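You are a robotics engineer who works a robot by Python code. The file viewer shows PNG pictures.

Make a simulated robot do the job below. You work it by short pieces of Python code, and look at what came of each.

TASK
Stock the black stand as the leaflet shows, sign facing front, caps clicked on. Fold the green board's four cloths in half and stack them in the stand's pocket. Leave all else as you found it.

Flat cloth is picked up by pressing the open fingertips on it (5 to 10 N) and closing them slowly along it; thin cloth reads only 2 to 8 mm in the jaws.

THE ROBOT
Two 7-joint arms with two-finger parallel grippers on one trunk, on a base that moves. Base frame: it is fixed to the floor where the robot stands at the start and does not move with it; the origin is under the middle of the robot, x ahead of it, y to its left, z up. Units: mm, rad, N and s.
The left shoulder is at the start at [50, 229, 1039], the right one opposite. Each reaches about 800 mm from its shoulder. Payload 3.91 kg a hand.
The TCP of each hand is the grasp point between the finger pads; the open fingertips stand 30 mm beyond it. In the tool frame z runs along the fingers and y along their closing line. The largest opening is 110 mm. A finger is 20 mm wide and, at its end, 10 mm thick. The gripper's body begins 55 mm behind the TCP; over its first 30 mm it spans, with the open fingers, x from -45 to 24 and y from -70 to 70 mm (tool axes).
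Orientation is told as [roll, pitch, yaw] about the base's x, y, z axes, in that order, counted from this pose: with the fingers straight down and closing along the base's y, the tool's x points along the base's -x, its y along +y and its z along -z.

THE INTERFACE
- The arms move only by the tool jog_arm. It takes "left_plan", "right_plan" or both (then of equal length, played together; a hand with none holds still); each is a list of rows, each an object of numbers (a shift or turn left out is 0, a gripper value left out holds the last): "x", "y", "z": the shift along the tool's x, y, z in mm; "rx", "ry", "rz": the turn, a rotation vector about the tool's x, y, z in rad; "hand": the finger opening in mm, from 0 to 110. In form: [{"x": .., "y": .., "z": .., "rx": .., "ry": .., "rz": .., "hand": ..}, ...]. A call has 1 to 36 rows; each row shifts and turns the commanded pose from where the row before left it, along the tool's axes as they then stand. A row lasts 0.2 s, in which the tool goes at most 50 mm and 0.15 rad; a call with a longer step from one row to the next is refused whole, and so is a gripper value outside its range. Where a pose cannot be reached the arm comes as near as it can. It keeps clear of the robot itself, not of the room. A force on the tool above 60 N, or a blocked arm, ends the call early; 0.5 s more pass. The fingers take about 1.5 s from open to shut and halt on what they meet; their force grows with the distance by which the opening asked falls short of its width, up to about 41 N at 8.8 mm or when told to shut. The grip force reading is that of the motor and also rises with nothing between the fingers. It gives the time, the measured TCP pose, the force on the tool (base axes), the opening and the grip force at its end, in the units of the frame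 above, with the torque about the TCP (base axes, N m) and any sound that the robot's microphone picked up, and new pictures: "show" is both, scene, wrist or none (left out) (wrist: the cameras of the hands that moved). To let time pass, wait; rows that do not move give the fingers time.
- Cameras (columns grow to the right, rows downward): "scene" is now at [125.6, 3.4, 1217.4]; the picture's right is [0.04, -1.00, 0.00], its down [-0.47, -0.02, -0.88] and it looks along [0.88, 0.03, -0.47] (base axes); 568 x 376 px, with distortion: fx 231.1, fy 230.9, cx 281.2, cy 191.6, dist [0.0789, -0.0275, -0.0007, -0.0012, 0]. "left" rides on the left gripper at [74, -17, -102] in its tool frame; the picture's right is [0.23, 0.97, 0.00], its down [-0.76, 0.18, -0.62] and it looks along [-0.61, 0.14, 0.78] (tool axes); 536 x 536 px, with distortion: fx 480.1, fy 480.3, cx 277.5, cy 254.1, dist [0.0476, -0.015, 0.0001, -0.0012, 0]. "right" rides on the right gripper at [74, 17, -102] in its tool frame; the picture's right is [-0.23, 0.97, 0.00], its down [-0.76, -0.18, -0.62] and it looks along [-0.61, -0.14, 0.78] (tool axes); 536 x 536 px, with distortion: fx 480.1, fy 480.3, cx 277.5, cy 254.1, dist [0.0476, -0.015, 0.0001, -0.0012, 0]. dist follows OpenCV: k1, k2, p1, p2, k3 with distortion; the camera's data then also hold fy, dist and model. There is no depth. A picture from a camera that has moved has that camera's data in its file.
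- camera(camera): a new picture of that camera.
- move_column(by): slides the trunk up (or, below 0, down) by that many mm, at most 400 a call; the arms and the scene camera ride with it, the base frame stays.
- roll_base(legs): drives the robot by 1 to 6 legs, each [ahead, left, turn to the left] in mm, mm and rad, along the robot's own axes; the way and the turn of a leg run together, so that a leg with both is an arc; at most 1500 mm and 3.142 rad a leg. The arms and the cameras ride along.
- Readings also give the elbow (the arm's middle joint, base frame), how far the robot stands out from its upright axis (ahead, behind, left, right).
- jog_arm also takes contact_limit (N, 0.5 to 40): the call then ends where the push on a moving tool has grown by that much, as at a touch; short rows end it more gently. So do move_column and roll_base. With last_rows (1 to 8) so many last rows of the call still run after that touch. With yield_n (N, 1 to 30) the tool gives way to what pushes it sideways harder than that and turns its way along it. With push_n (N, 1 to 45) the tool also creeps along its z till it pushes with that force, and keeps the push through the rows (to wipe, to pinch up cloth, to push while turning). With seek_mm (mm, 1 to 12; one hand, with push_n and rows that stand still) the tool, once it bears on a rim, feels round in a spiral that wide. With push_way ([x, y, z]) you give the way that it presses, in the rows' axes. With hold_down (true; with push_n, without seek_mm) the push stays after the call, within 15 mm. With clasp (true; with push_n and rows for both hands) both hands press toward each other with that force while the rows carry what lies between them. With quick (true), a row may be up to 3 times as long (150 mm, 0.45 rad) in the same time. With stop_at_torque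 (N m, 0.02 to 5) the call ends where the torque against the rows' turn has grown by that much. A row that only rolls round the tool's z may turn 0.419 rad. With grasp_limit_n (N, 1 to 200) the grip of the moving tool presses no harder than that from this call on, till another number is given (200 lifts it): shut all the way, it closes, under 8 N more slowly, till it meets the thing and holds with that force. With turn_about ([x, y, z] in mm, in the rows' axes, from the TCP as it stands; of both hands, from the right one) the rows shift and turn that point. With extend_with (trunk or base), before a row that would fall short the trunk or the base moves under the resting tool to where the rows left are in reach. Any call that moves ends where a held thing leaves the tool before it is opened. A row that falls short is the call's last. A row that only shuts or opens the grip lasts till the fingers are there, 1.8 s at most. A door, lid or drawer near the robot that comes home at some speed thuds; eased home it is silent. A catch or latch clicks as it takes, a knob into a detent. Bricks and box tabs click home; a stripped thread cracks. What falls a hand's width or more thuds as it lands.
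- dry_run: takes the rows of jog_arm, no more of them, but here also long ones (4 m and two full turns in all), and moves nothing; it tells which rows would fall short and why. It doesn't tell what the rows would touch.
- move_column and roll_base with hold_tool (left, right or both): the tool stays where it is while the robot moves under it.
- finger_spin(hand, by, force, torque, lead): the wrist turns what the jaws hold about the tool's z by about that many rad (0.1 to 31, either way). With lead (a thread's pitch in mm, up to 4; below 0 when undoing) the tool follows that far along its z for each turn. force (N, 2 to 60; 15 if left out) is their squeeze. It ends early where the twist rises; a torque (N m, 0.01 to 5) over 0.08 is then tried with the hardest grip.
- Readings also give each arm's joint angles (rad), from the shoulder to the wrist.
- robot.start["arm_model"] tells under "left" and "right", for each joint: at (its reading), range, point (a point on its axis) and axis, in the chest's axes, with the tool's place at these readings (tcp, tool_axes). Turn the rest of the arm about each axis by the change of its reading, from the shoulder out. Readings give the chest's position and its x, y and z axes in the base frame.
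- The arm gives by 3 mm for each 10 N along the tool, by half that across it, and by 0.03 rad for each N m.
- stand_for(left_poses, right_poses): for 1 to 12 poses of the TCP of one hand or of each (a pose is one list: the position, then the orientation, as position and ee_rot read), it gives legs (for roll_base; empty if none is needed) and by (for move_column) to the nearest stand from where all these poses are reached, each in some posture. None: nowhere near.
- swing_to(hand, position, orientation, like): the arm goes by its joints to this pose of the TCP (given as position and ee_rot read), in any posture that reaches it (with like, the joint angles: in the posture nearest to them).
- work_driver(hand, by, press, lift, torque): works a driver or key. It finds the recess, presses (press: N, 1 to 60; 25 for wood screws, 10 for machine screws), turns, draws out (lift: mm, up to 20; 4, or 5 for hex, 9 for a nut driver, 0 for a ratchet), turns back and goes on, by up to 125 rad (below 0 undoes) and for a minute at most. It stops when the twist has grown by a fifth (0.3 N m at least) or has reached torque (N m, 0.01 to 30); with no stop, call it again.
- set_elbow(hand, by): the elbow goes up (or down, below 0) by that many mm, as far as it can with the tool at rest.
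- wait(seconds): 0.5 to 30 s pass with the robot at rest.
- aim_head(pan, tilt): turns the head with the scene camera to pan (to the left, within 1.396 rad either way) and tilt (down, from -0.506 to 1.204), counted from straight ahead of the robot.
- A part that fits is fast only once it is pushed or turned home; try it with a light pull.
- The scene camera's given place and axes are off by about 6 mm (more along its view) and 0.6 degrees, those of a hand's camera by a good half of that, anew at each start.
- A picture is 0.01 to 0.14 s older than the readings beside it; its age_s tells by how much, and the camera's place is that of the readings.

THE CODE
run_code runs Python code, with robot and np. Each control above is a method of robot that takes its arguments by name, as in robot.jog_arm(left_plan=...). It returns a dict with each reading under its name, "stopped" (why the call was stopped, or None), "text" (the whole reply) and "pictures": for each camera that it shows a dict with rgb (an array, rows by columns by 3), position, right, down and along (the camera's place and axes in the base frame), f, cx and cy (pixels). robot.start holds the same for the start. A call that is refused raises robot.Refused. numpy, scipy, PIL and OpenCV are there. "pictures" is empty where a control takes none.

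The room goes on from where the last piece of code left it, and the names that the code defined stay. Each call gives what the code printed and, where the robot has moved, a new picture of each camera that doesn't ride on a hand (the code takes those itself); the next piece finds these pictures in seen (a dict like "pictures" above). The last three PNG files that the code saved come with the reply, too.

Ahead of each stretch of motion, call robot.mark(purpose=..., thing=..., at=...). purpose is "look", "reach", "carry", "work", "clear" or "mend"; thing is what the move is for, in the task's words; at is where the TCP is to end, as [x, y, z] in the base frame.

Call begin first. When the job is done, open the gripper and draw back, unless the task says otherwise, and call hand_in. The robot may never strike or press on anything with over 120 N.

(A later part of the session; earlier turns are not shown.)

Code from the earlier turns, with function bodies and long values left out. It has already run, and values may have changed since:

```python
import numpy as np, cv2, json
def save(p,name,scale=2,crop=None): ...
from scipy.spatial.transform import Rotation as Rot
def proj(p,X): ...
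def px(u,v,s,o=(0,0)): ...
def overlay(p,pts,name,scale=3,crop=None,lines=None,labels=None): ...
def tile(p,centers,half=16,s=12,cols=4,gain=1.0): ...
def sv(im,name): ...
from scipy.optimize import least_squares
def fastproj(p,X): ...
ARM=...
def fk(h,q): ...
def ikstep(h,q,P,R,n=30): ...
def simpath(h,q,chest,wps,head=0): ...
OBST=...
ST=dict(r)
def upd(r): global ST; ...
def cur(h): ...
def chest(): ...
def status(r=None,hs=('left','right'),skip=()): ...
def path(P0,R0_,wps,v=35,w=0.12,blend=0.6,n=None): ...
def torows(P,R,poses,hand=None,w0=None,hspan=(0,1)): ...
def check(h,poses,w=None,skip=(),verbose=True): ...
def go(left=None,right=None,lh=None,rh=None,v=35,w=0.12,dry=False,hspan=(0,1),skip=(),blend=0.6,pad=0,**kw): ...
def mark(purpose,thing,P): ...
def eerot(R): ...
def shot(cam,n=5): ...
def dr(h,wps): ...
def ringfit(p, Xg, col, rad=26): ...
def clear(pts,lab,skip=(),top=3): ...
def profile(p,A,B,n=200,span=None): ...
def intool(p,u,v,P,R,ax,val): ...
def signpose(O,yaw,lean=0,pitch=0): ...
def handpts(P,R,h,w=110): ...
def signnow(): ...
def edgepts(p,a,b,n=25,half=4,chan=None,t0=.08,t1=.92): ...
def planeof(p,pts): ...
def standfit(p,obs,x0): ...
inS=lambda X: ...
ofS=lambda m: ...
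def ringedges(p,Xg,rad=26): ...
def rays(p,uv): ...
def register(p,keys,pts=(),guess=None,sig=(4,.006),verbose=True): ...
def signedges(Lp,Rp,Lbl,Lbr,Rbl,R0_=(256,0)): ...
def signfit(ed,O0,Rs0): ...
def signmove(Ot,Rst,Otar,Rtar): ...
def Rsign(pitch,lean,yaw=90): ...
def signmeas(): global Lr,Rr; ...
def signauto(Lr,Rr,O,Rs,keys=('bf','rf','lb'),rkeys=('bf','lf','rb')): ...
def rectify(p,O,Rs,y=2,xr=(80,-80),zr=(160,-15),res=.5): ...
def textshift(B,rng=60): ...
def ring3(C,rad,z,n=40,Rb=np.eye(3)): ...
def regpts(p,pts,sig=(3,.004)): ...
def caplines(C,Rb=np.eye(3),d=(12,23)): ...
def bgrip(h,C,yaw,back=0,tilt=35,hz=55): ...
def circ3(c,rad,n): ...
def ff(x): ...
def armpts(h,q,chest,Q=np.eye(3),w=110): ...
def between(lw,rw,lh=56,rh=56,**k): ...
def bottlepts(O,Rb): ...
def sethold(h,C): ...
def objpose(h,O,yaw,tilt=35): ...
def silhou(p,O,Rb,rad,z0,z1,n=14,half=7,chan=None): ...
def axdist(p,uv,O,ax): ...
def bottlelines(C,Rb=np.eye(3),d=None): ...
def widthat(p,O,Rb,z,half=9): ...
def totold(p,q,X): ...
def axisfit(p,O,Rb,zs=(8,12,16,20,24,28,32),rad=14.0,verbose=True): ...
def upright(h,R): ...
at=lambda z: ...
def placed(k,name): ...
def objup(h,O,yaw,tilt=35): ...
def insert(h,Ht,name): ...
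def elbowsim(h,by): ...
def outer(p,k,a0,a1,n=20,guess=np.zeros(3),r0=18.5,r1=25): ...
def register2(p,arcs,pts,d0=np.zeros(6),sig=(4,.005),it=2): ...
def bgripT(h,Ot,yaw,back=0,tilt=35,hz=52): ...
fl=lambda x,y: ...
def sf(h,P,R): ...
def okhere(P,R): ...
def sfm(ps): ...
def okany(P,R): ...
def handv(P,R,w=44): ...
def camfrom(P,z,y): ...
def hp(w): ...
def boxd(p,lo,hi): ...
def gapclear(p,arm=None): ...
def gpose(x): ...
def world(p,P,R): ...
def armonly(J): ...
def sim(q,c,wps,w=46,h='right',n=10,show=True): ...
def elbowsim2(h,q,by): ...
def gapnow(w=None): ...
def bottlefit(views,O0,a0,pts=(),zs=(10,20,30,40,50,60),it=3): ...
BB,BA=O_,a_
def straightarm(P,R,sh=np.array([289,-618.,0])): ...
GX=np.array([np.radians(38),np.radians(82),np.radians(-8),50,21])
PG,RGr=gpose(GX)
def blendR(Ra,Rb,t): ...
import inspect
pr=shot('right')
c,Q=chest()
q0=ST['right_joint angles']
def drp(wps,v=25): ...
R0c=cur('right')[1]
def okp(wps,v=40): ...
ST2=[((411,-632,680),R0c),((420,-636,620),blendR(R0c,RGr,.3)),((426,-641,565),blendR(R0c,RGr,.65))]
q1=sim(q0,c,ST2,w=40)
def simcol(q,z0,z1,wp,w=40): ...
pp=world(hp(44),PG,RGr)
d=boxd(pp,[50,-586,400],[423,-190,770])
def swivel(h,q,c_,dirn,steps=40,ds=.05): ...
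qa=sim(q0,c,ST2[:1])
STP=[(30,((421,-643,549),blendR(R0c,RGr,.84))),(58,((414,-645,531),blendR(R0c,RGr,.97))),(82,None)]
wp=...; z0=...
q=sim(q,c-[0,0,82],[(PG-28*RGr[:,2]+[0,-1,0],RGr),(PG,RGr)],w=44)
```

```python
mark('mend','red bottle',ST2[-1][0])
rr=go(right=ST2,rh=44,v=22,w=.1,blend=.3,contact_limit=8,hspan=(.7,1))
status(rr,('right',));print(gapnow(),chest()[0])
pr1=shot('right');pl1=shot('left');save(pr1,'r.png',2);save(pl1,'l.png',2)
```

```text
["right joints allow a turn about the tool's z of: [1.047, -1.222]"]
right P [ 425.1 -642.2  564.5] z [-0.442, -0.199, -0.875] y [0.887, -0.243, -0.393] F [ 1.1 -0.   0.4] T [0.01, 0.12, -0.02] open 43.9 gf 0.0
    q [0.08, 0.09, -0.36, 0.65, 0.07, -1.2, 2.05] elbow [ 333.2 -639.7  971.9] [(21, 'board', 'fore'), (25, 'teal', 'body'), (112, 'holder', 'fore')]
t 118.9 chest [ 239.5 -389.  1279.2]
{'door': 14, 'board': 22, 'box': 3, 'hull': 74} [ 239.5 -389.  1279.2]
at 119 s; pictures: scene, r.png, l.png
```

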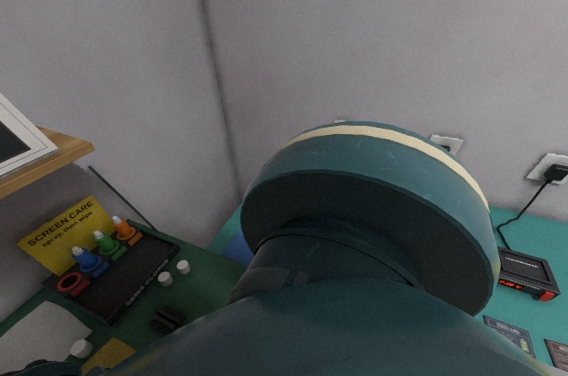

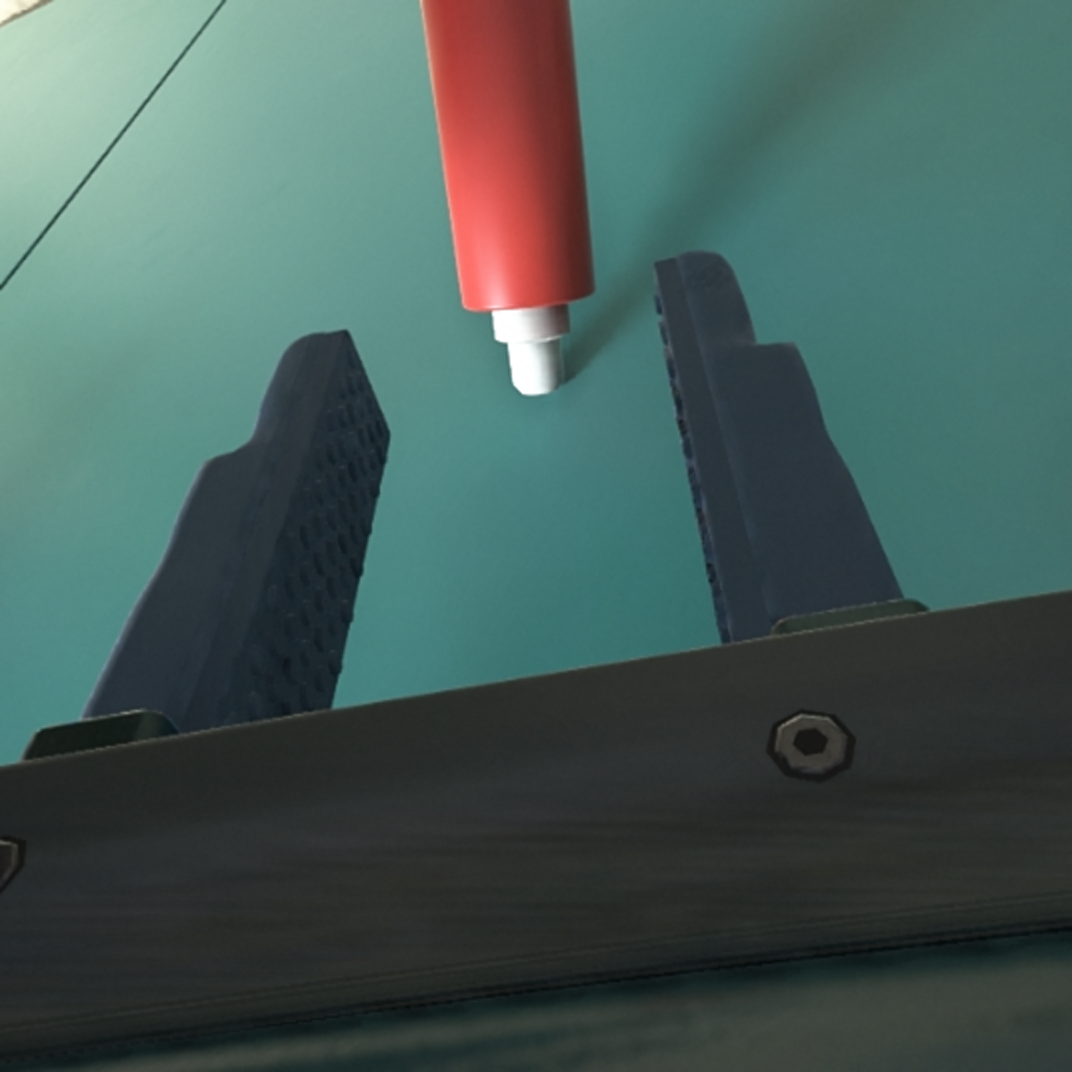

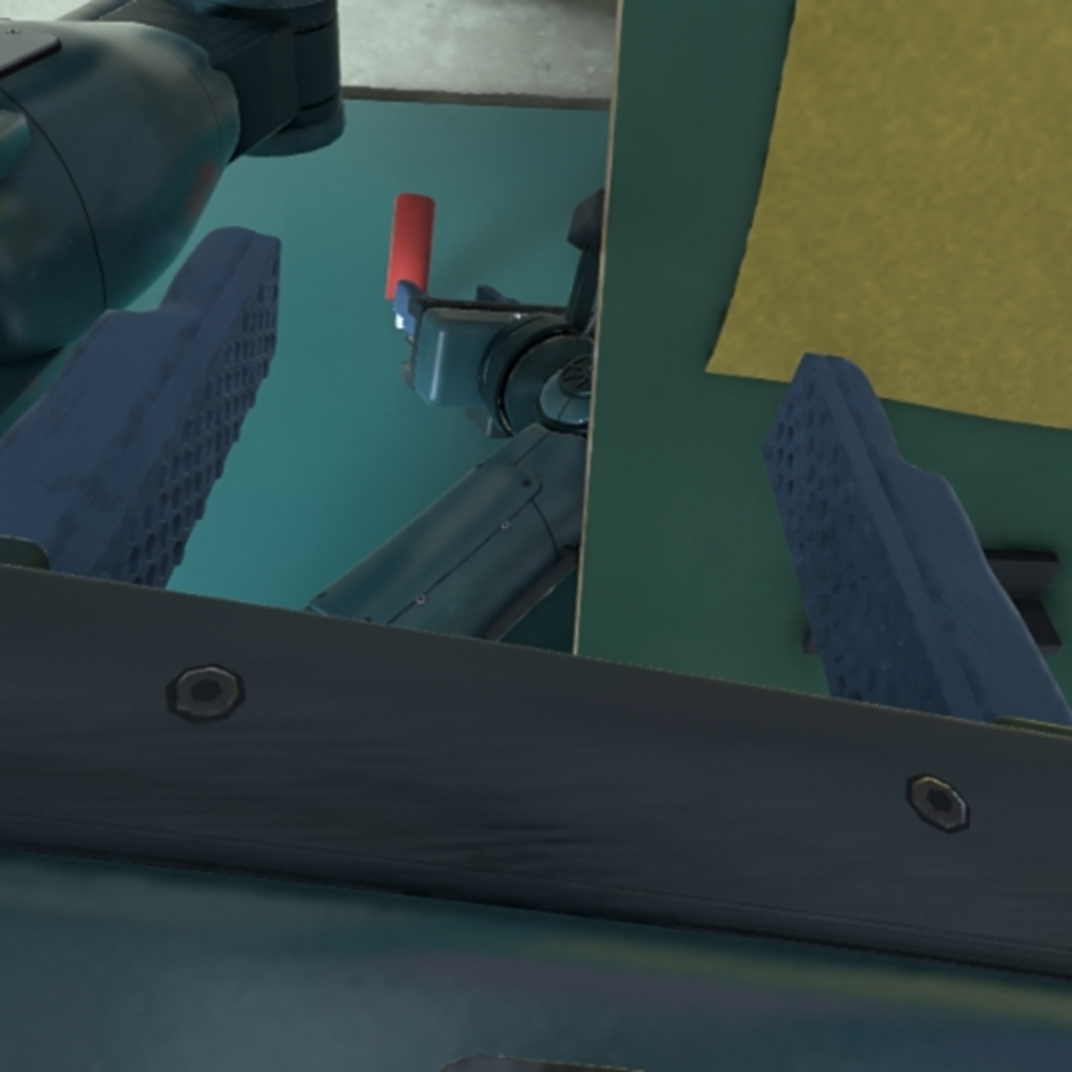

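```python
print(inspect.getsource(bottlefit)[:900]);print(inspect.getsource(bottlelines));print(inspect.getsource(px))
sv(tile(pr1,[(268,195),(232,152),(296,146),(213,5),(285,5)],half=16,s=10,cols=3),'t.png')
print(proj(pr1,np.array([BB+BA*87.5,BB+BA*68,BB])))
```

```text
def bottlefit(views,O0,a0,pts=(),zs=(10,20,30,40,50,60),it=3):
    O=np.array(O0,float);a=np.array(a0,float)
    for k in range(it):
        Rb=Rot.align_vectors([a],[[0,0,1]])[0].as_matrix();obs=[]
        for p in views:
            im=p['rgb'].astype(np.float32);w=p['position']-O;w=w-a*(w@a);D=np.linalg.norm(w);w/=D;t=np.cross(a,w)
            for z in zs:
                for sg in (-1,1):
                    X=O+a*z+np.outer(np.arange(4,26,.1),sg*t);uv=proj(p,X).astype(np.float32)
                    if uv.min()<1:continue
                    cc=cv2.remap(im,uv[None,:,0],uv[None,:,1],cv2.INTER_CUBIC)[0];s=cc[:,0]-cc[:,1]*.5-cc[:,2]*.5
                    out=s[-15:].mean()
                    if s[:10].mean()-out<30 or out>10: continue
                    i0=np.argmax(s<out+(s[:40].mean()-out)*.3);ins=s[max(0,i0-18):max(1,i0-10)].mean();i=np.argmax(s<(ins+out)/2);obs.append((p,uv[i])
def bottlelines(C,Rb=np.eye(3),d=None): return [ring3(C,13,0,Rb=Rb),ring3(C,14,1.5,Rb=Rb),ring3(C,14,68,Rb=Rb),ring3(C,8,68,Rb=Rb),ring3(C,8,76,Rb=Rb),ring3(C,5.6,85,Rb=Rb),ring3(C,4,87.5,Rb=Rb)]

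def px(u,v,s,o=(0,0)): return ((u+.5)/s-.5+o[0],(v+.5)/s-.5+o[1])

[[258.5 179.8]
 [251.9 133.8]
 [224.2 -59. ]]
at 119 s; pictures: t.png
```

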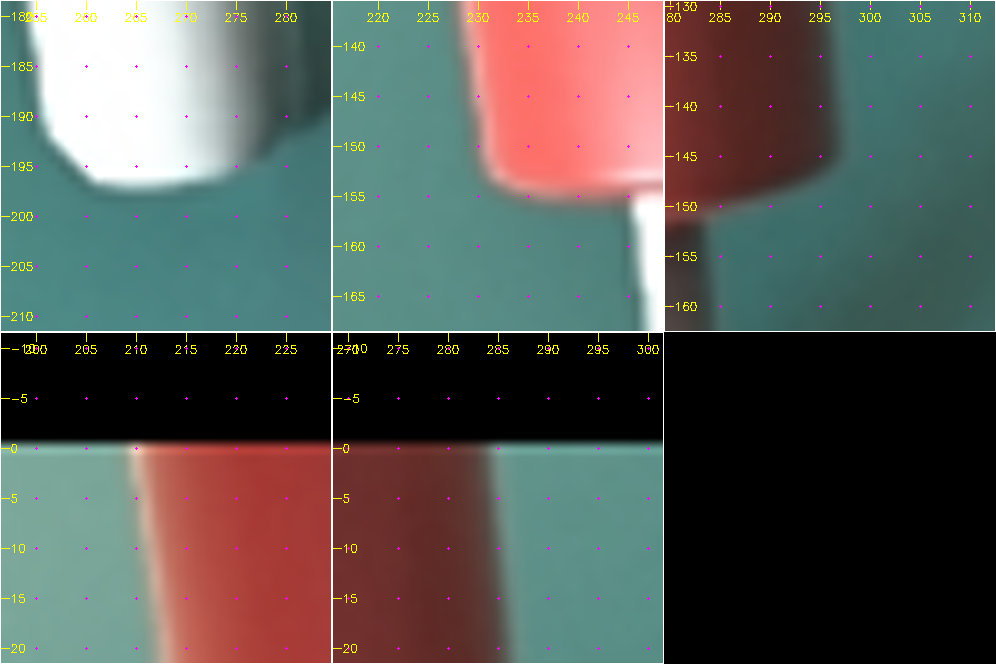

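```python
O1,a1=bottlefit([pr1,pr],BB+[2,-4,-1],BA,pts=[(pr1,87.5,np.array([267.8,193.5]),1.5),(pr1,68,np.array([264,148.3]),1.5),(pr,87.5,np.array([262.3,87.5]),1.5)],zs=(20,28,36,44,52,60,64))
O2,a2=bottlefit([pr1],O1,a1,pts=[(pr1,87.5,np.array([267.8,193.5]),1.5),(pr1,68,np.array([264,148.3]),1.5)],zs=(20,28,36,44,52,60,64))
Rb=Rot.align_vectors([a1],[[0,0,1]])[0].as_matrix()
overlay(pr1,None,'o.png',3,(150,0,400,250),lines=bottlelines(O1,Rb))
overlay(pr,None,'o2.png',4,(180,0,340,130),lines=bottlelines(O1,Rb))
```

```text
bottle [ 382.8 -626.   450.3] [-0.065, -0.778, 0.625] incl 38.7 tip [ 377.1 -694.1  504.9] 26 rms 0.86
bottle [ 385.  -624.4  453.4] [-0.098, -0.808, 0.581] incl 35.5 tip [ 376.4 -695.1  504.2] 14 rms 0.14
at 119 s; pictures: o.png, o2.png
```

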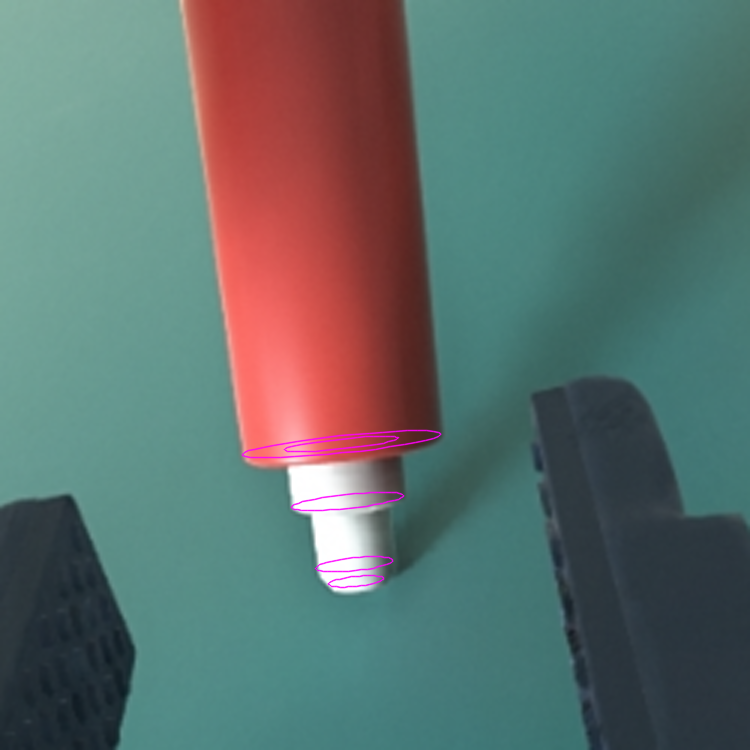

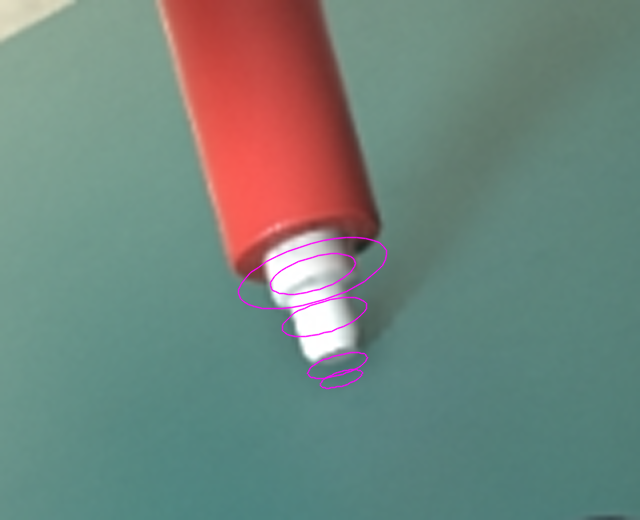

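```python
BB,BA=O2.copy(),a2.copy();PG,RGr=gpose(GX);print(PG,RGr[:,2],RGr[:,1])
mark('mend','red bottle',PG-30*RGr[:,2])
rr=upd(robot.move_column(by=-30,hold_tool='both'));status(rr,('right',));print(gapnow())
wpa=[((423,-646,549),blendR(R0c,RGr,.84))]
sim(ST['right_joint angles'],chest()[0],wpa,w=44)
ok,tx=okp(wpa,12);print(tx)
if ok and not rr['stopped']:
    rr=go(right=wpa,v=12,w=.06,contact_limit=8);status(rr,('right',));print(gapnow())
```

```text
[ 393.7 -659.2  497.5] [-0.6 -0.3 -0.7] [ 0.8 -0.3 -0.6]
right P [ 425.1 -641.7  564.9] z [-0.442, -0.197, -0.875] y [0.887, -0.242, -0.394] F [1.  0.2 0.3] T [-0.02, 0.11, 0.0] open 43.9 gf 0.1
    q [-0.03, 0.15, -0.36, 0.93, 0.09, -1.36, 2.07] elbow [ 301.  -655.7  942. ] [(11, 'teal', 'fore'), (40, 'board', 'fore'), (126, 'holder', 'fore')]
t 120.0 chest [ 239.4 -389.3 1250.5]
{'door': 11, 'board': 39, 'box': 3, 'hull': 74}
[ 423 -646  549] err 0 {'door': 12, 'board': 16, 'box': 3, 'hull': 58} [0.18, 0.06, -0.37, 0.51, 0.07, -1.31, 2.08] el [ 363.2 -630.5  948.9] [(107, 'holder', 'fore')]
every row is in reach
["right joints allow a turn about the tool's z of: [1.047, -1.047]"]
right P [ 423.3 -646.5  549. ] z [-0.56, -0.235, -0.795] y [0.82, -0.294, -0.491] F [0.6 0.5 0.2] T [-0.05, 0.05, 0.01] open 43.9 gf 0.0
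    q [0.18, 0.06, -0.37, 0.51, 0.07, -1.31, 2.07] elbow [ 363.6 -630.1  948.9] [(16, 'board', 'fore'), (19, 'teal', 'finger'), (107, 'holder', 'fore')]
t 121.7 chest [ 239.3 -389.2 1250.5]
{'door': 13, 'board': 15, 'box': 8, 'hull': 58}
at 122 s; pictures: scene
```

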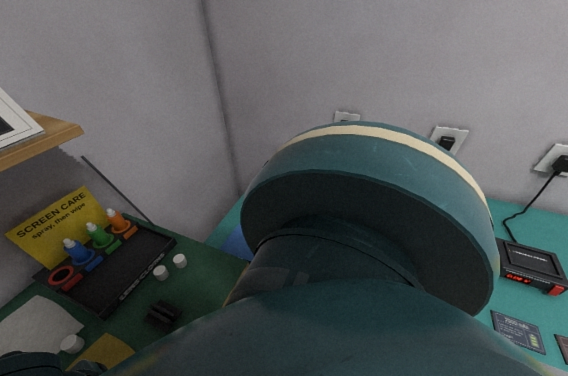

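```python
rr=upd(robot.move_column(by=-28,hold_tool='both'));status(rr,('right',));print(gapnow())
wpa=[(PG-42*RGr[:,2]+[-2,-1,0],RGr)];print(wpa[0][0])
sim(ST['right_joint angles'],chest()[0],wpa,w=44)
ok,tx=okp(wpa,12);print(tx)
if ok and not rr['stopped']:
    rr=go(right=wpa,v=12,w=.06,contact_limit=8);status(rr,('right',));print(gapnow())
pr2=shot('right');pl2=shot('left');save(pr2,'r.png',2);save(pl2,'l.png',2)
```

```text
right P [ 422.9 -646.   549.4] z [-0.56, -0.235, -0.795] y [0.82, -0.294, -0.491] F [ 0.2  0.3 -0.4] T [-0.04, 0.04, 0.01] open 43.9 gf 0.0
    q [0.05, 0.12, -0.36, 0.83, 0.09, -1.49, 2.08] elbow [ 324.1 -649.3  914.9] [(10, 'teal', 'fore'), (43, 'board', 'fore'), (130, 'holder', 'fore')]
t 122.8 chest [ 239.4 -389.  1222. ]
{'door': 9, 'board': 43, 'box': 7, 'hull': 58}
[ 418.8 -649.1  527.5]
[ 418.8 -649.1  527.5] err 2 {'door': 11, 'board': -7, 'box': -3, 'hull': 37} [0.36, -0.01, -0.38, 0.13, 0.07, -1.25, 2.07] el [ 417.6 -608.3  938.9] [(82, 'holder', 'fore')]
every row is in reach
["right joints allow a turn about the tool's z of: [0.0, 0.0]"]
right P [ 418.5 -648.9  529.3] z [-0.642, -0.269, -0.718] y [0.762, -0.327, -0.559] F [ 0.5 -0.1  0.1] T [0.01, 0.03, -0.02] open 43.9 gf 0.1
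    q [0.4, -0.02, -0.32, 0.04, 0.01, -1.2, 2.07] elbow [ 429.4 -603.6  945.1] [(-14, 'board', 'fore'), (15, 'teal', 'finger'), (73, 'holder', 'fore')]
t 124.5 chest [ 239.3 -389.1 1222.2]
{'door': 13, 'board': -15, 'box': 6, 'hull': 38}
at 124 s; pictures: scene, r.png, l.png
```

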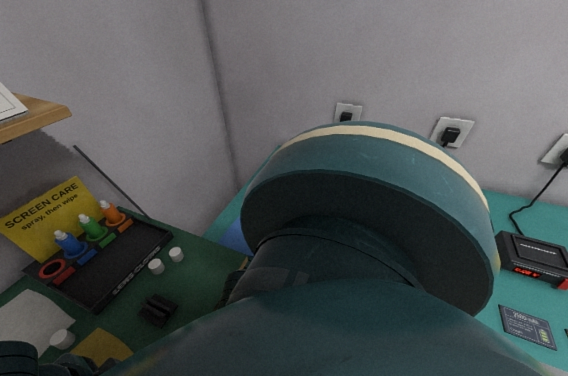

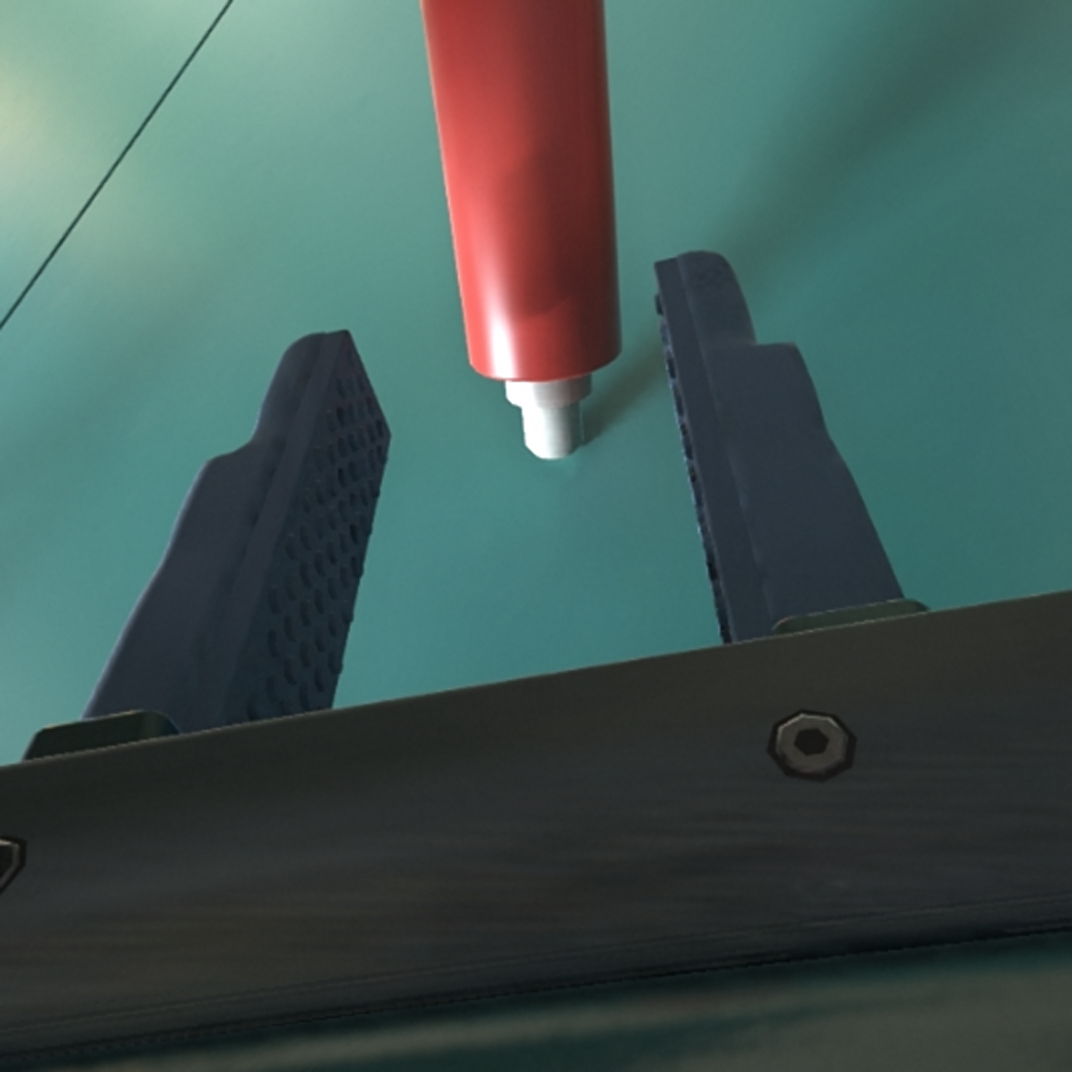

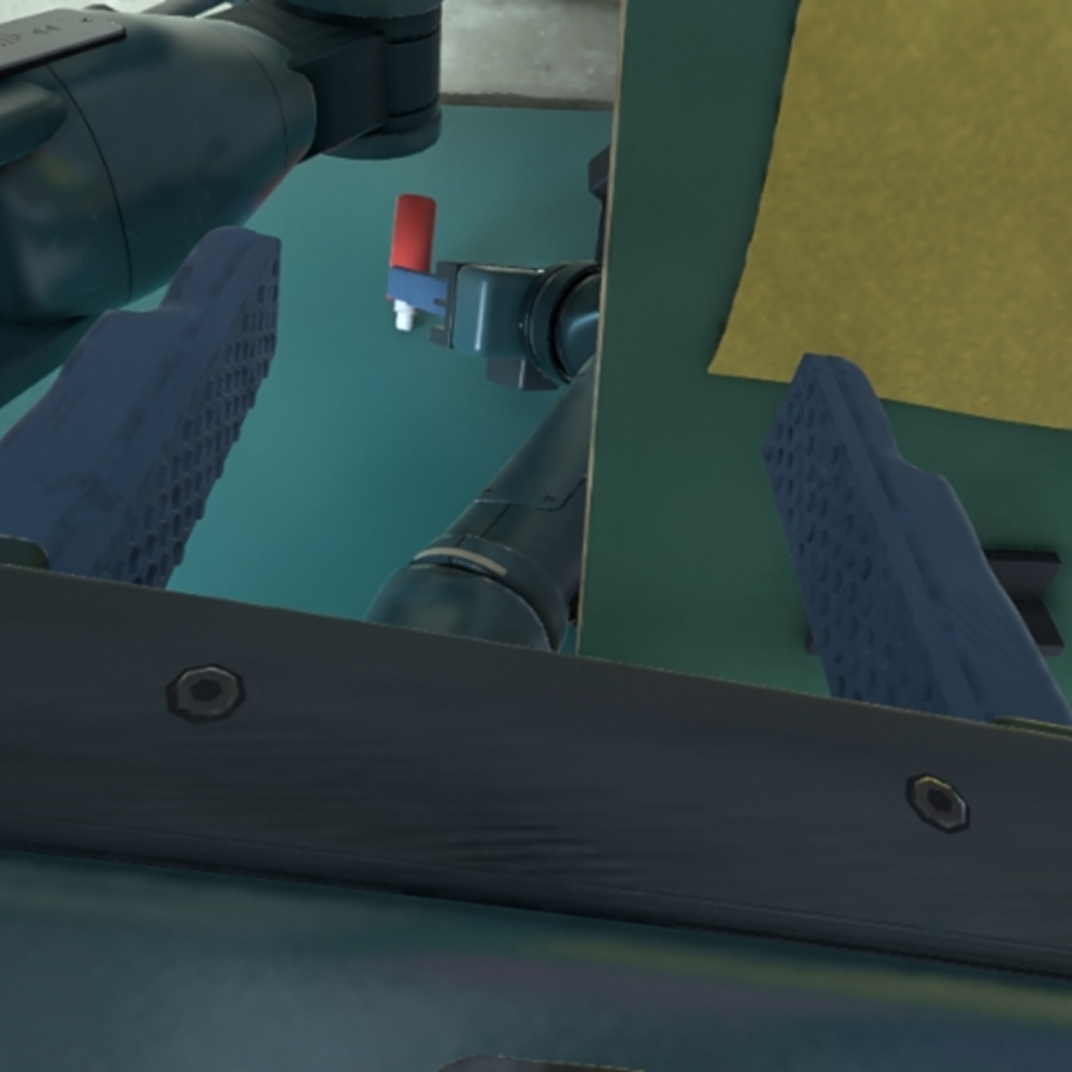

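```python
rr=upd(robot.move_column(by=-28,hold_tool='both'));status(rr,('right',));print(gapnow())
pr3=shot('right');save(pr3,'r.png',2)
sv(tile(pr3,[(276,226),(238,184),(307,178)],half=16,s=10,cols=3),'t.png')
```

```text
['right hand out of reach, approached as far as the arm can: row 1']
right P [ 418.4 -649.1  529.2] z [-0.643, -0.268, -0.717] y [0.761, -0.328, -0.56] F [ 0.4 -0.3  0.1] T [0.03, 0.02, -0.03] open 43.9 gf 0.0
    q [0.4, -0.02, -0.32, 0.04, 0.01, -1.2, 2.07] elbow [ 428.3 -603.4  945. ] [(-14, 'board', 'fore'), (15, 'teal', 'finger'), (73, 'holder', 'fore')]
t 124.9 chest [ 239.4 -389.  1222.2]
{'door': 13, 'board': -15, 'box': 6, 'hull': 38}
at 125 s; pictures: scene, r.png, t.png
```

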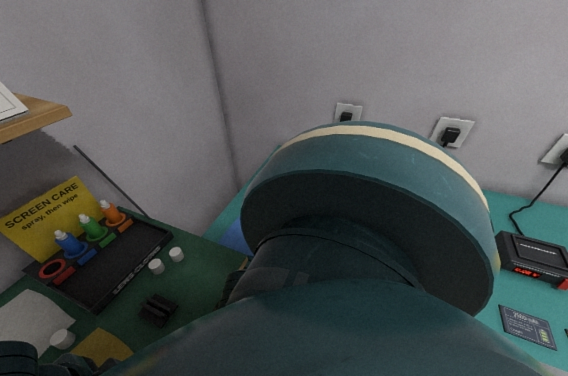

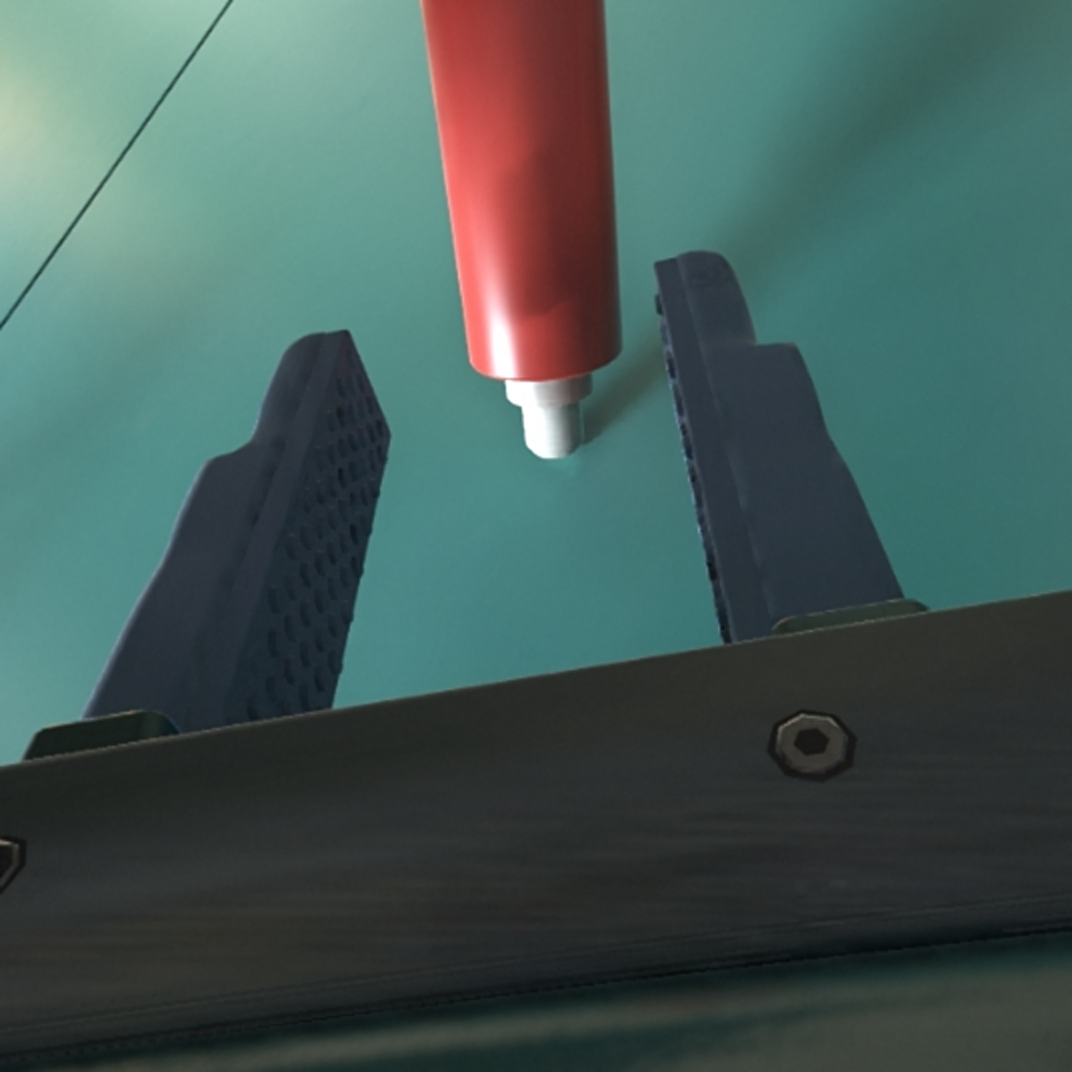

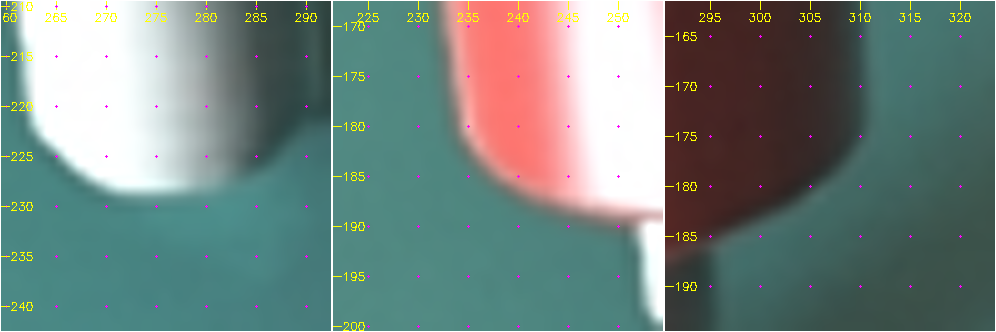

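```python
O3,a3=bottlefit([pr3],O2,a2,pts=[(pr3,87.5,np.array([276.5,224]),1.5),(pr3,68.5,np.array([272.5,178]),1.5)],zs=(20,28,36,44,52,60,64))
Rb=Rot.align_vectors([a3],[[0,0,1]])[0].as_matrix()
overlay(pr3,None,'o.png',3,(150,0,400,250),lines=bottlelines(O3,Rb))
P,R=cur('right');print('bottle in tool',R.T@(O3+a3*50-P),R.T@a3)
BB,BA=O3.copy(),a3.copy();PG,RGr=gpose(GX);print(PG,RGr[:,2],RGr[:,1],R.T@(PG-P))
wpa=[(P+np.array([-3,-2,7]),R)]
q=sim(ST['right_joint angles'],chest()[0],wpa,w=44);print(okp(wpa,6)[1])
cc=chest()[0].copy()
for dz in (20,26,32):
    qq=q.copy()
    for k in np.linspace(0,dz,5)[1:]: qq=sim(qq,cc-[0,0,k],wpa,w=44,show=k==dz,n=2)
    sim(qq,cc-[0,0,dz],[(PG-30*RGr[:,2],RGr),(PG,RGr)],w=44)
```

```text
bottle [ 383.9 -629.   453.4] [-0.122, -0.813, 0.57] incl 34.7 tip [ 373.2 -700.1  503.3] 14 rms 4.25
bottle in tool [-2.3  2.3 65.5] [-1.  -0.1 -0.1]
[ 391.5 -664.6  497. ] [-0.7 -0.2 -0.7] [ 0.7 -0.3 -0.6] [-3.   2.7 44.5]
[ 415.4 -651.1  536.2] err 9 {'door': 11, 'board': -15, 'box': 6, 'hull': 39} [0.4, -0.02, -0.32, 0.04, 0.02, -1.21, 2.07] el [ 429.2 -604.4  944.8] [(73, 'holder', 'fore')]
every row is in reach
[ 415.4 -651.1  536.2] err 30 {'door': 11, 'board': -17, 'box': 5, 'hull': 37} [0.42, -0.02, -0.33, 0.04, 0.02, -1.26, 2.06] el [ 433.9 -603.8  927.2] [(72, 'holder', 'fore')]
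[ 411.1 -657.5  518.6] err 14 {'door': 2, 'board': -16, 'box': 5, 'hull': 30} [0.4, -0.0, -0.31, 0.04, 0.05, -1.21, 2.04] el [ 429.1 -611.   924.5] [(83, 'holder', 'fore')]
[ 391.5 -664.6  497. ] err 0 {'door': -5, 'board': -8, 'box': 1, 'hull': 11} [0.32, 0.02, -0.31, 0.13, 0.05, -1.19, 2.04] el [ 404.8 -618.8  913.6] [(110, 'holder', 'fore')]
[ 415.4 -651.1  536.2] err 37 {'door': 11, 'board': -15, 'box': 4, 'hull': 35} [0.43, -0.02, -0.33, 0.04, 0.02, -1.27, 2.06] el [ 435.3 -603.6  922. ] [(73, 'holder', 'fore')]
[ 411.1 -657.5  518.6] err 20 {'door': 2, 'board': -15, 'box': 4, 'hull': 29} [0.41, -0.0, -0.31, 0.04, 0.05, -1.23, 2.04] el [ 430.4 -610.8  919.2] [(83, 'holder', 'fore')]
[ 391.5 -664.6  497. ] err 6 {'door': -5, 'board': -7, 'box': 3, 'hull': 11} [0.36, 0.01, -0.31, 0.04, 0.05, -1.16, 2.04] el [ 417.5 -614.7  913. ] [(101, 'holder', 'upper')]
[ 415.4 -651.1  536.2] err 43 {'door': 11, 'board': -15, 'box': 4, 'hull': 33} [0.43, -0.02, -0.33, 0.04, 0.02, -1.28, 2.06] el [ 436.7 -603.4  916.8] [(73, 'holder', 'fore')]
[ 411.1 -657.5  518.6] err 27 {'door': 2, 'board': -14, 'box': 4, 'hull': 27} [0.41, -0.0, -0.31, 0.04, 0.05, -1.24, 2.04] el [ 431.8 -610.7  913.9] [(83, 'holder', 'fore')]
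[ 391.5 -664.6  497. ] err 12 {'door': -5, 'board': -7, 'box': 3, 'hull': 11} [0.37, 0.01, -0.31, 0.04, 0.05, -1.17, 2.04] el [ 418.9 -614.5  907.6] [(99, 'holder', 'upper')]
at 125 s; pictures: scene, o.png
```

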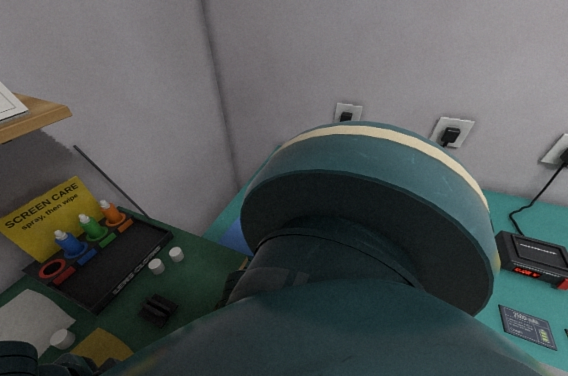

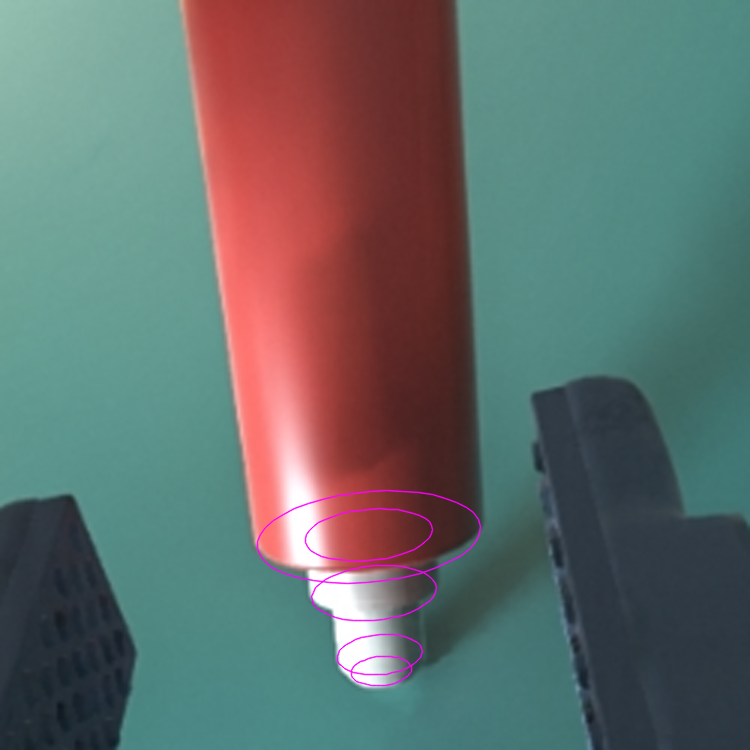

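```python
def bottlefit2(views,O0,a0,pts=(),zs=(10,20,30,40,50,60),it=3,verbose=True):
    O=np.array(O0,float);a=np.array(a0,float)
    for k in range(it):
        Rb=Rot.align_vectors([a],[[0,0,1]])[0].as_matrix();obs=[]
        for p in views:
            im=p['rgb'].astype(np.float32);w=p['position']-O;w=w-a*(w@a);w/=np.linalg.norm(w);t=np.cross(a,w)
            for z in zs:
                for sg in (-1,1):
                    X=O+a*z+np.outer(np.arange(19,9,-.05),sg*t);uv=proj(p,X).astype(np.float32)
                    if uv.min()<1 or uv.max()>534:continue
                    cc=cv2.remap(im,uv[None,:,0],uv[None,:,1],cv2.INTER_CUBIC)[0];s=cc[:,0]-cc[:,1]
                    out=s[:20].mean()
                    if out>5 or s.max()-out<25: continue
                    i0=np.argmax(s>out+20);ins=s[min(len(s)-1,i0+18)];i=np.argmax(s>(ins+out)/2);obs.append((p,uv[i]))
        def f(x):
            Oo=O+x[:3];aa=a+Rb@[x[3],x[4],0];aa/=np.linalg.norm(aa)
            return np.r_[[(axdist(p,[uv],Oo,aa)[0]-14)/.3 for p,uv in obs],np.ravel([(fastproj(p,Oo+aa*z)-uv)/s for p,z,uv,s in pts]),x[:3]/15,x[3:]/.2]
        s=least_squares(f,np.zeros(5),loss='soft_l1');O=O+s.x[:3];a=a+Rb@[s.x[3],s.x[4],0];a/=np.linalg.norm(a)
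    if verbose: print('bottle',O,np.round(a,3).tolist(),'incl',round(np.degrees(np.arcsin(a[2])),1),'tip',O+a*87.5,len(obs),'rms %.2f'%np.sqrt(np.mean(s.fun**2)))
    return O,a
O2b,a2b=bottlefit2([pr1],O2,a2,pts=[(pr1,87.5,np.array([267.8,193.5]),1.5),(pr1,68.5,np.array([264,148.3]),1.5)],zs=(20,28,36,44,52,60,64))
O3,a3=bottlefit2([pr3],O2,a2,pts=[(pr3,87.5,np.array([276.5,224]),1.5),(pr3,68.5,np.array([272.5,178]),1.5)],zs=(20,28,36,44,52,60,64))
Rb=Rot.align_vectors([a3],[[0,0,1]])[0].as_matrix()
overlay(pr3,None,'o.png',3,(150,0,400,250),lines=bottlelines(O3,Rb))
P,R=cur('right');print('bottle in tool',R.T@(O3+a3*50-P),np.round(R.T@a3,3))
BB,BA=O3.copy(),a3.copy();PG,RGr=gpose(GX);print(PG,RGr[:,2],RGr[:,1],R.T@(PG-P),np.degrees(Rot.from_matrix(R.T@RGr).as_rotvec()))
qs=np.array(ST['right_joint angles']);qs[3]=.4;qs[0]=.22
q=sim(qs,chest()[0],wpa,w=44,n=1)
for dz in (20,26,32):
    qq=q.copy()
    for k in np.linspace(0,dz,5)[1:]: qq=sim(qq,cc-[0,0,k],wpa,w=44,show=k==dz,n=2)
    sim(qq,cc-[0,0,dz],[(PG-30*RGr[:,2],RGr),(PG,RGr)],w=44)
```

```text
bottle [ 384.6 -624.1  452.3] [-0.071, -0.786, 0.614] incl 37.9 tip [ 378.4 -692.9  506.1] 14 rms 0.16
bottle [ 384.2 -627.6  452.4] [-0.09, -0.795, 0.6] incl 36.9 tip [ 376.3 -697.1  504.9] 14 rms 0.11
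bottle in tool [-0.4  2.7 63.3] [-1.  -0.1 -0.2]
[ 393.2 -661.3  497.3] [-0.6 -0.3 -0.7] [ 0.8 -0.3 -0.6] [ 0.1  2.8 42.3] [ 0.1 -1.2  0.4]
[ 415.4 -651.1  536.2] err 0 {'door': 11, 'board': 22, 'box': 1, 'hull': 45} [0.21, 0.04, -0.31, 0.46, 0.01, -1.41, 2.07] el [ 373.3 -624.3  923. ] [(112, 'holder', 'fore')]
[ 415.4 -651.1  536.2] err 0 {'door': 8, 'board': 47, 'box': 0, 'hull': 42} [0.1, 0.08, -0.31, 0.72, 0.01, -1.56, 2.07] el [ 340.3 -636.7  896.3] [(135, 'holder', 'fore')]
[ 412.6 -652.7  518.5] err 0 {'door': 9, 'board': 37, 'box': -1, 'hull': 29} [0.2, 0.04, -0.32, 0.48, -0.0, -1.43, 2.08] el [ 368.9 -625.   901.9] [(125, 'holder', 'fore')]
[ 393.2 -661.3  497.3] err 3 {'door': 1, 'board': 16, 'box': -5, 'hull': 11} [0.32, 0.0, -0.32, 0.12, -0.0, -1.2, 2.08] el [ 405.5 -611.9  913.9] [(106, 'holder', 'fore')]
[ 415.4 -651.1  536.2] err 0 {'door': 2, 'board': 53, 'box': -1, 'hull': 42} [0.08, 0.09, -0.31, 0.78, 0.02, -1.59, 2.07] el [ 333.3 -639.5  889.4] [(141, 'holder', 'fore')]
[ 412.6 -652.7  518.5] err 0 {'door': 3, 'board': 46, 'box': -5, 'hull': 29} [0.16, 0.06, -0.32, 0.57, -0.0, -1.48, 2.08] el [ 357.4 -629.4  893.2] [(134, 'holder', 'fore')]
[ 393.2 -661.3  497.3] err 0 {'door': 1, 'board': 39, 'box': -6, 'hull': 11} [0.23, 0.04, -0.32, 0.33, -0.0, -1.32, 2.08] el [ 377.8 -622.2  898.3] [(131, 'holder', 'fore')]
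[ 415.4 -651.1  536.2] err 0 {'door': -3, 'board': 59, 'box': -2, 'hull': 41} [0.06, 0.1, -0.31, 0.83, 0.02, -1.62, 2.07] el [ 326.9 -642.   882.7] [(145, 'holder', 'fore')]
[ 412.6 -652.7  518.5] err 0 {'door': -2, 'board': 54, 'box': -6, 'hull': 29} [0.13, 0.07, -0.32, 0.65, 0.0, -1.53, 2.08] el [ 348.  -633.   885.4] [(141, 'holder', 'fore')]
[ 393.2 -661.3  497.3] err 0 {'door': 1, 'board': 54, 'box': -7, 'hull': 11} [0.17, 0.06, -0.32, 0.47, -0.0, -1.39, 2.08] el [ 360.  -628.8  887.8] [(145, 'holder', 'fore')]
at 125 s; pictures: o.png
```

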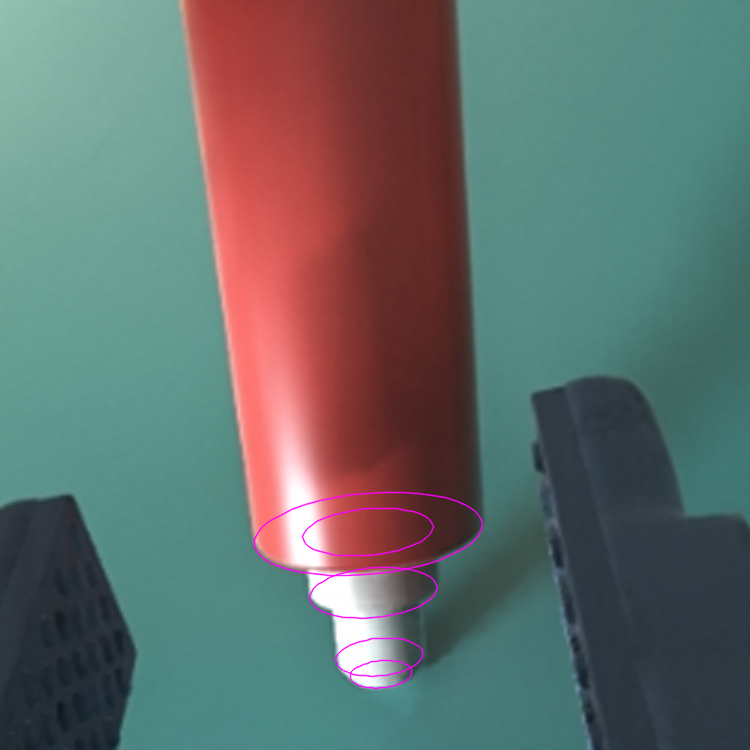

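```python
P,R=cur('right');wpa=[(P+np.array([-3,-3,7]),R)]
mark('mend','red bottle',wpa[0][0])
rr=go(right=wpa,v=5);status(rr,('right',));print(gapnow())
if ST['right_joint angles'][3]>.25:
    rr=upd(robot.move_column(by=-28,hold_tool='both'));status(rr,('right',));print(gapnow())
```

```text
["right joints allow a turn about the tool's z of: [0.524, -1.047]"]
right P [ 415.5 -651.6  536.1] z [-0.643, -0.268, -0.718] y [0.761, -0.326, -0.56] F [ 0.2  0.  -0.1] T [-0.0, 0.03, 0.01] open 43.9 gf 0.1
    q [0.21, 0.06, -0.36, 0.47, 0.06, -1.42, 2.08] elbow [ 372.5 -627.6  923.2] [(12, 'teal', 'finger'), (22, 'board', 'fore'), (114, 'holder', 'fore')]
t 126.0 chest [ 239.6 -388.9 1221.8]
{'door': 10, 'board': 22, 'box': 5, 'hull': 45}
['the right forearm leant on something, up to 10 N']
right P [ 415.2 -651.   536.2] z [-0.644, -0.266, -0.717] y [0.761, -0.324, -0.562] F [-0.1 -0.1  0.4] T [0.02, -0.05, 0.01] open 43.9 gf 0.1
    q [0.08, 0.12, -0.37, 0.8, 0.08, -1.6, 2.09] elbow [ 332.  -646.5  886.9] [(-4, 'teal', 'upper'), (56, 'board', 'fore'), (142, 'holder', 'fore')]
t 127.3 chest [ 239.4 -388.1 1194. ]
{'door': -4, 'board': 56, 'box': 1, 'hull': 45}
at 127 s; pictures: scene
```

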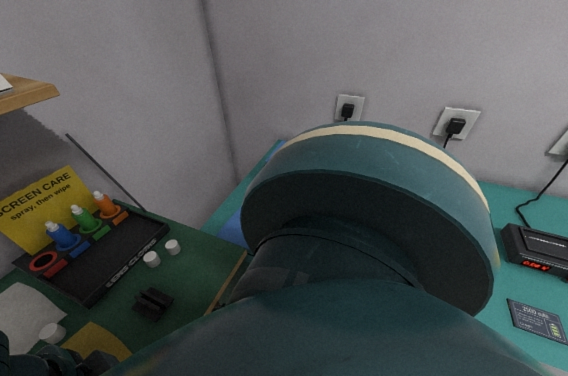

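```python
for mis,dep in ((-8,21),(-8,16),(-5,17),(-3,17),(0,17)):
    G2=np.array(GX,float).copy();G2[2]=np.radians(mis);G2[4]=dep
    Pg,Rg=gpose(G2);print(mis,dep,Pg,okp([(Pg-28*Rg[:,2],Rg),(Pg,Rg)],10)[1][:160],{k:round(v) for k,v in gapclear(world(hp(42),Pg,Rg)).items()})
print(GX)
```

```text
-8 21 [ 393.2 -661.3  497.3] every row is in reach {'door': 2, 'board': 190, 'box': 10, 'hull': 11}
-8 16 [ 390.  -662.8  493.7] every row is in reach {'door': 0, 'board': 194, 'box': 11, 'hull': 8}
-5 17 [ 390.7 -662.5  494.4] every row is in reach {'door': -1, 'board': 193, 'box': 9, 'hull': 10}
-3 17 [ 390.7 -662.5  494.4] every row is in reach {'door': -1, 'board': 193, 'box': 8, 'hull': 11}
0 17 [ 390.7 -662.5  494.4] every row is in reach {'door': -2, 'board': 193, 'box': 6, 'hull': 12}
[ 0.7  1.4 -0.1 50.  21. ]
at 127 s; pictures: scene
```

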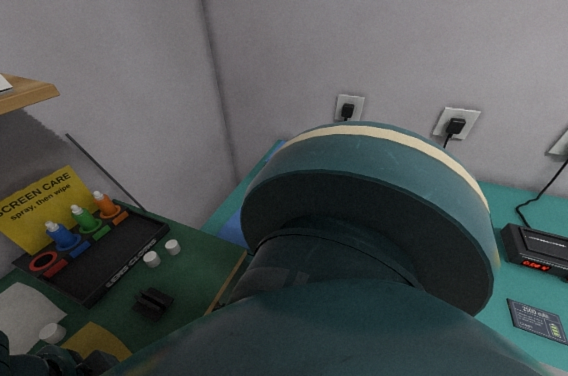

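```python
GX2=np.array(GX,float).copy();GX2[2]=np.radians(-1);GX2[3]=48;GX2[4]=17
PG,RGr=gpose(GX2)
wpa=[(PG-32*RGr[:,2],RGr),(PG-20*RGr[:,2],RGr)]
sim(ST['right_joint angles'],chest()[0],wpa+[(PG,RGr)],w=44)
mark('mend','red bottle',PG)
rr=go(right=wpa,v=10,w=.05,blend=.3,contact_limit=5);status(rr,('right',));print(gapnow())
pr4=shot('right');save(pr4,'r.png',2)
O4,a4=bottlefit2([pr4],O3,a3,zs=(20,28,36,44,52,60,64))
P,R=cur('right');print('bottle in tool',R.T@(O4+a4*48-P),np.round(R.T@a4,3))
Rb=Rot.align_vectors([a4],[[0,0,1]])[0].as_matrix()
overlay(pr4,None,'o.png',3,(150,50,400,350),lines=bottlelines(O4,Rb))
```

```text
[ 411.5 -651.7  515.9] err 0 {'door': -3, 'board': 48, 'box': -5, 'hull': 29} [0.16, 0.07, -0.36, 0.57, 0.04, -1.48, 2.22] el [ 357.8 -631.   891.4] [(136, 'holder', 'fore')]
[ 403.8 -655.2  507.4] err 0 {'door': 5, 'board': 47, 'box': -6, 'hull': 21} [0.18, 0.06, -0.36, 0.5, 0.04, -1.42, 2.22] el [ 362.8 -628.8  892.5] [(137, 'holder', 'fore')]
[ 390.8 -660.9  493.2] err 0 {'door': -1, 'board': 39, 'box': -6, 'hull': 10} [0.24, 0.04, -0.36, 0.3, 0.04, -1.29, 2.21] el [ 381.5 -620.9  897.4] [(129, 'holder', 'fore')]
["right joints allow a turn about the tool's z of: [0.0, -0.349]", 'the right forearm leant on something, up to 10 N']
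right P [ 404.  -656.7  507.8] z [-0.645, -0.287, -0.708] y [0.745, -0.443, -0.499] F [ 0.5 -0.1  0.1] T [0.01, 0.03, -0.03] open 43.9 gf 0.1
    q [0.17, 0.06, -0.36, 0.51, 0.04, -1.43, 2.22] elbow [ 361.3 -630.6  892. ] [(5, 'teal', 'finger'), (49, 'board', 'fore'), (138, 'holder', 'fore')]
t 129.2 chest [ 239.3 -389.  1193.8]
{'door': 3, 'board': 48, 'box': -5, 'hull': 22}
bottle [ 382.7 -626.6  453.5] [-0.104, -0.802, 0.589] incl 36.1 tip [ 373.6 -696.8  505. ] 14 rms 0.15
bottle in tool [ 1.4 -2.8 37.9] [-1.  -0.  -0.1]
at 129 s; pictures: scene, r.png, o.png
```

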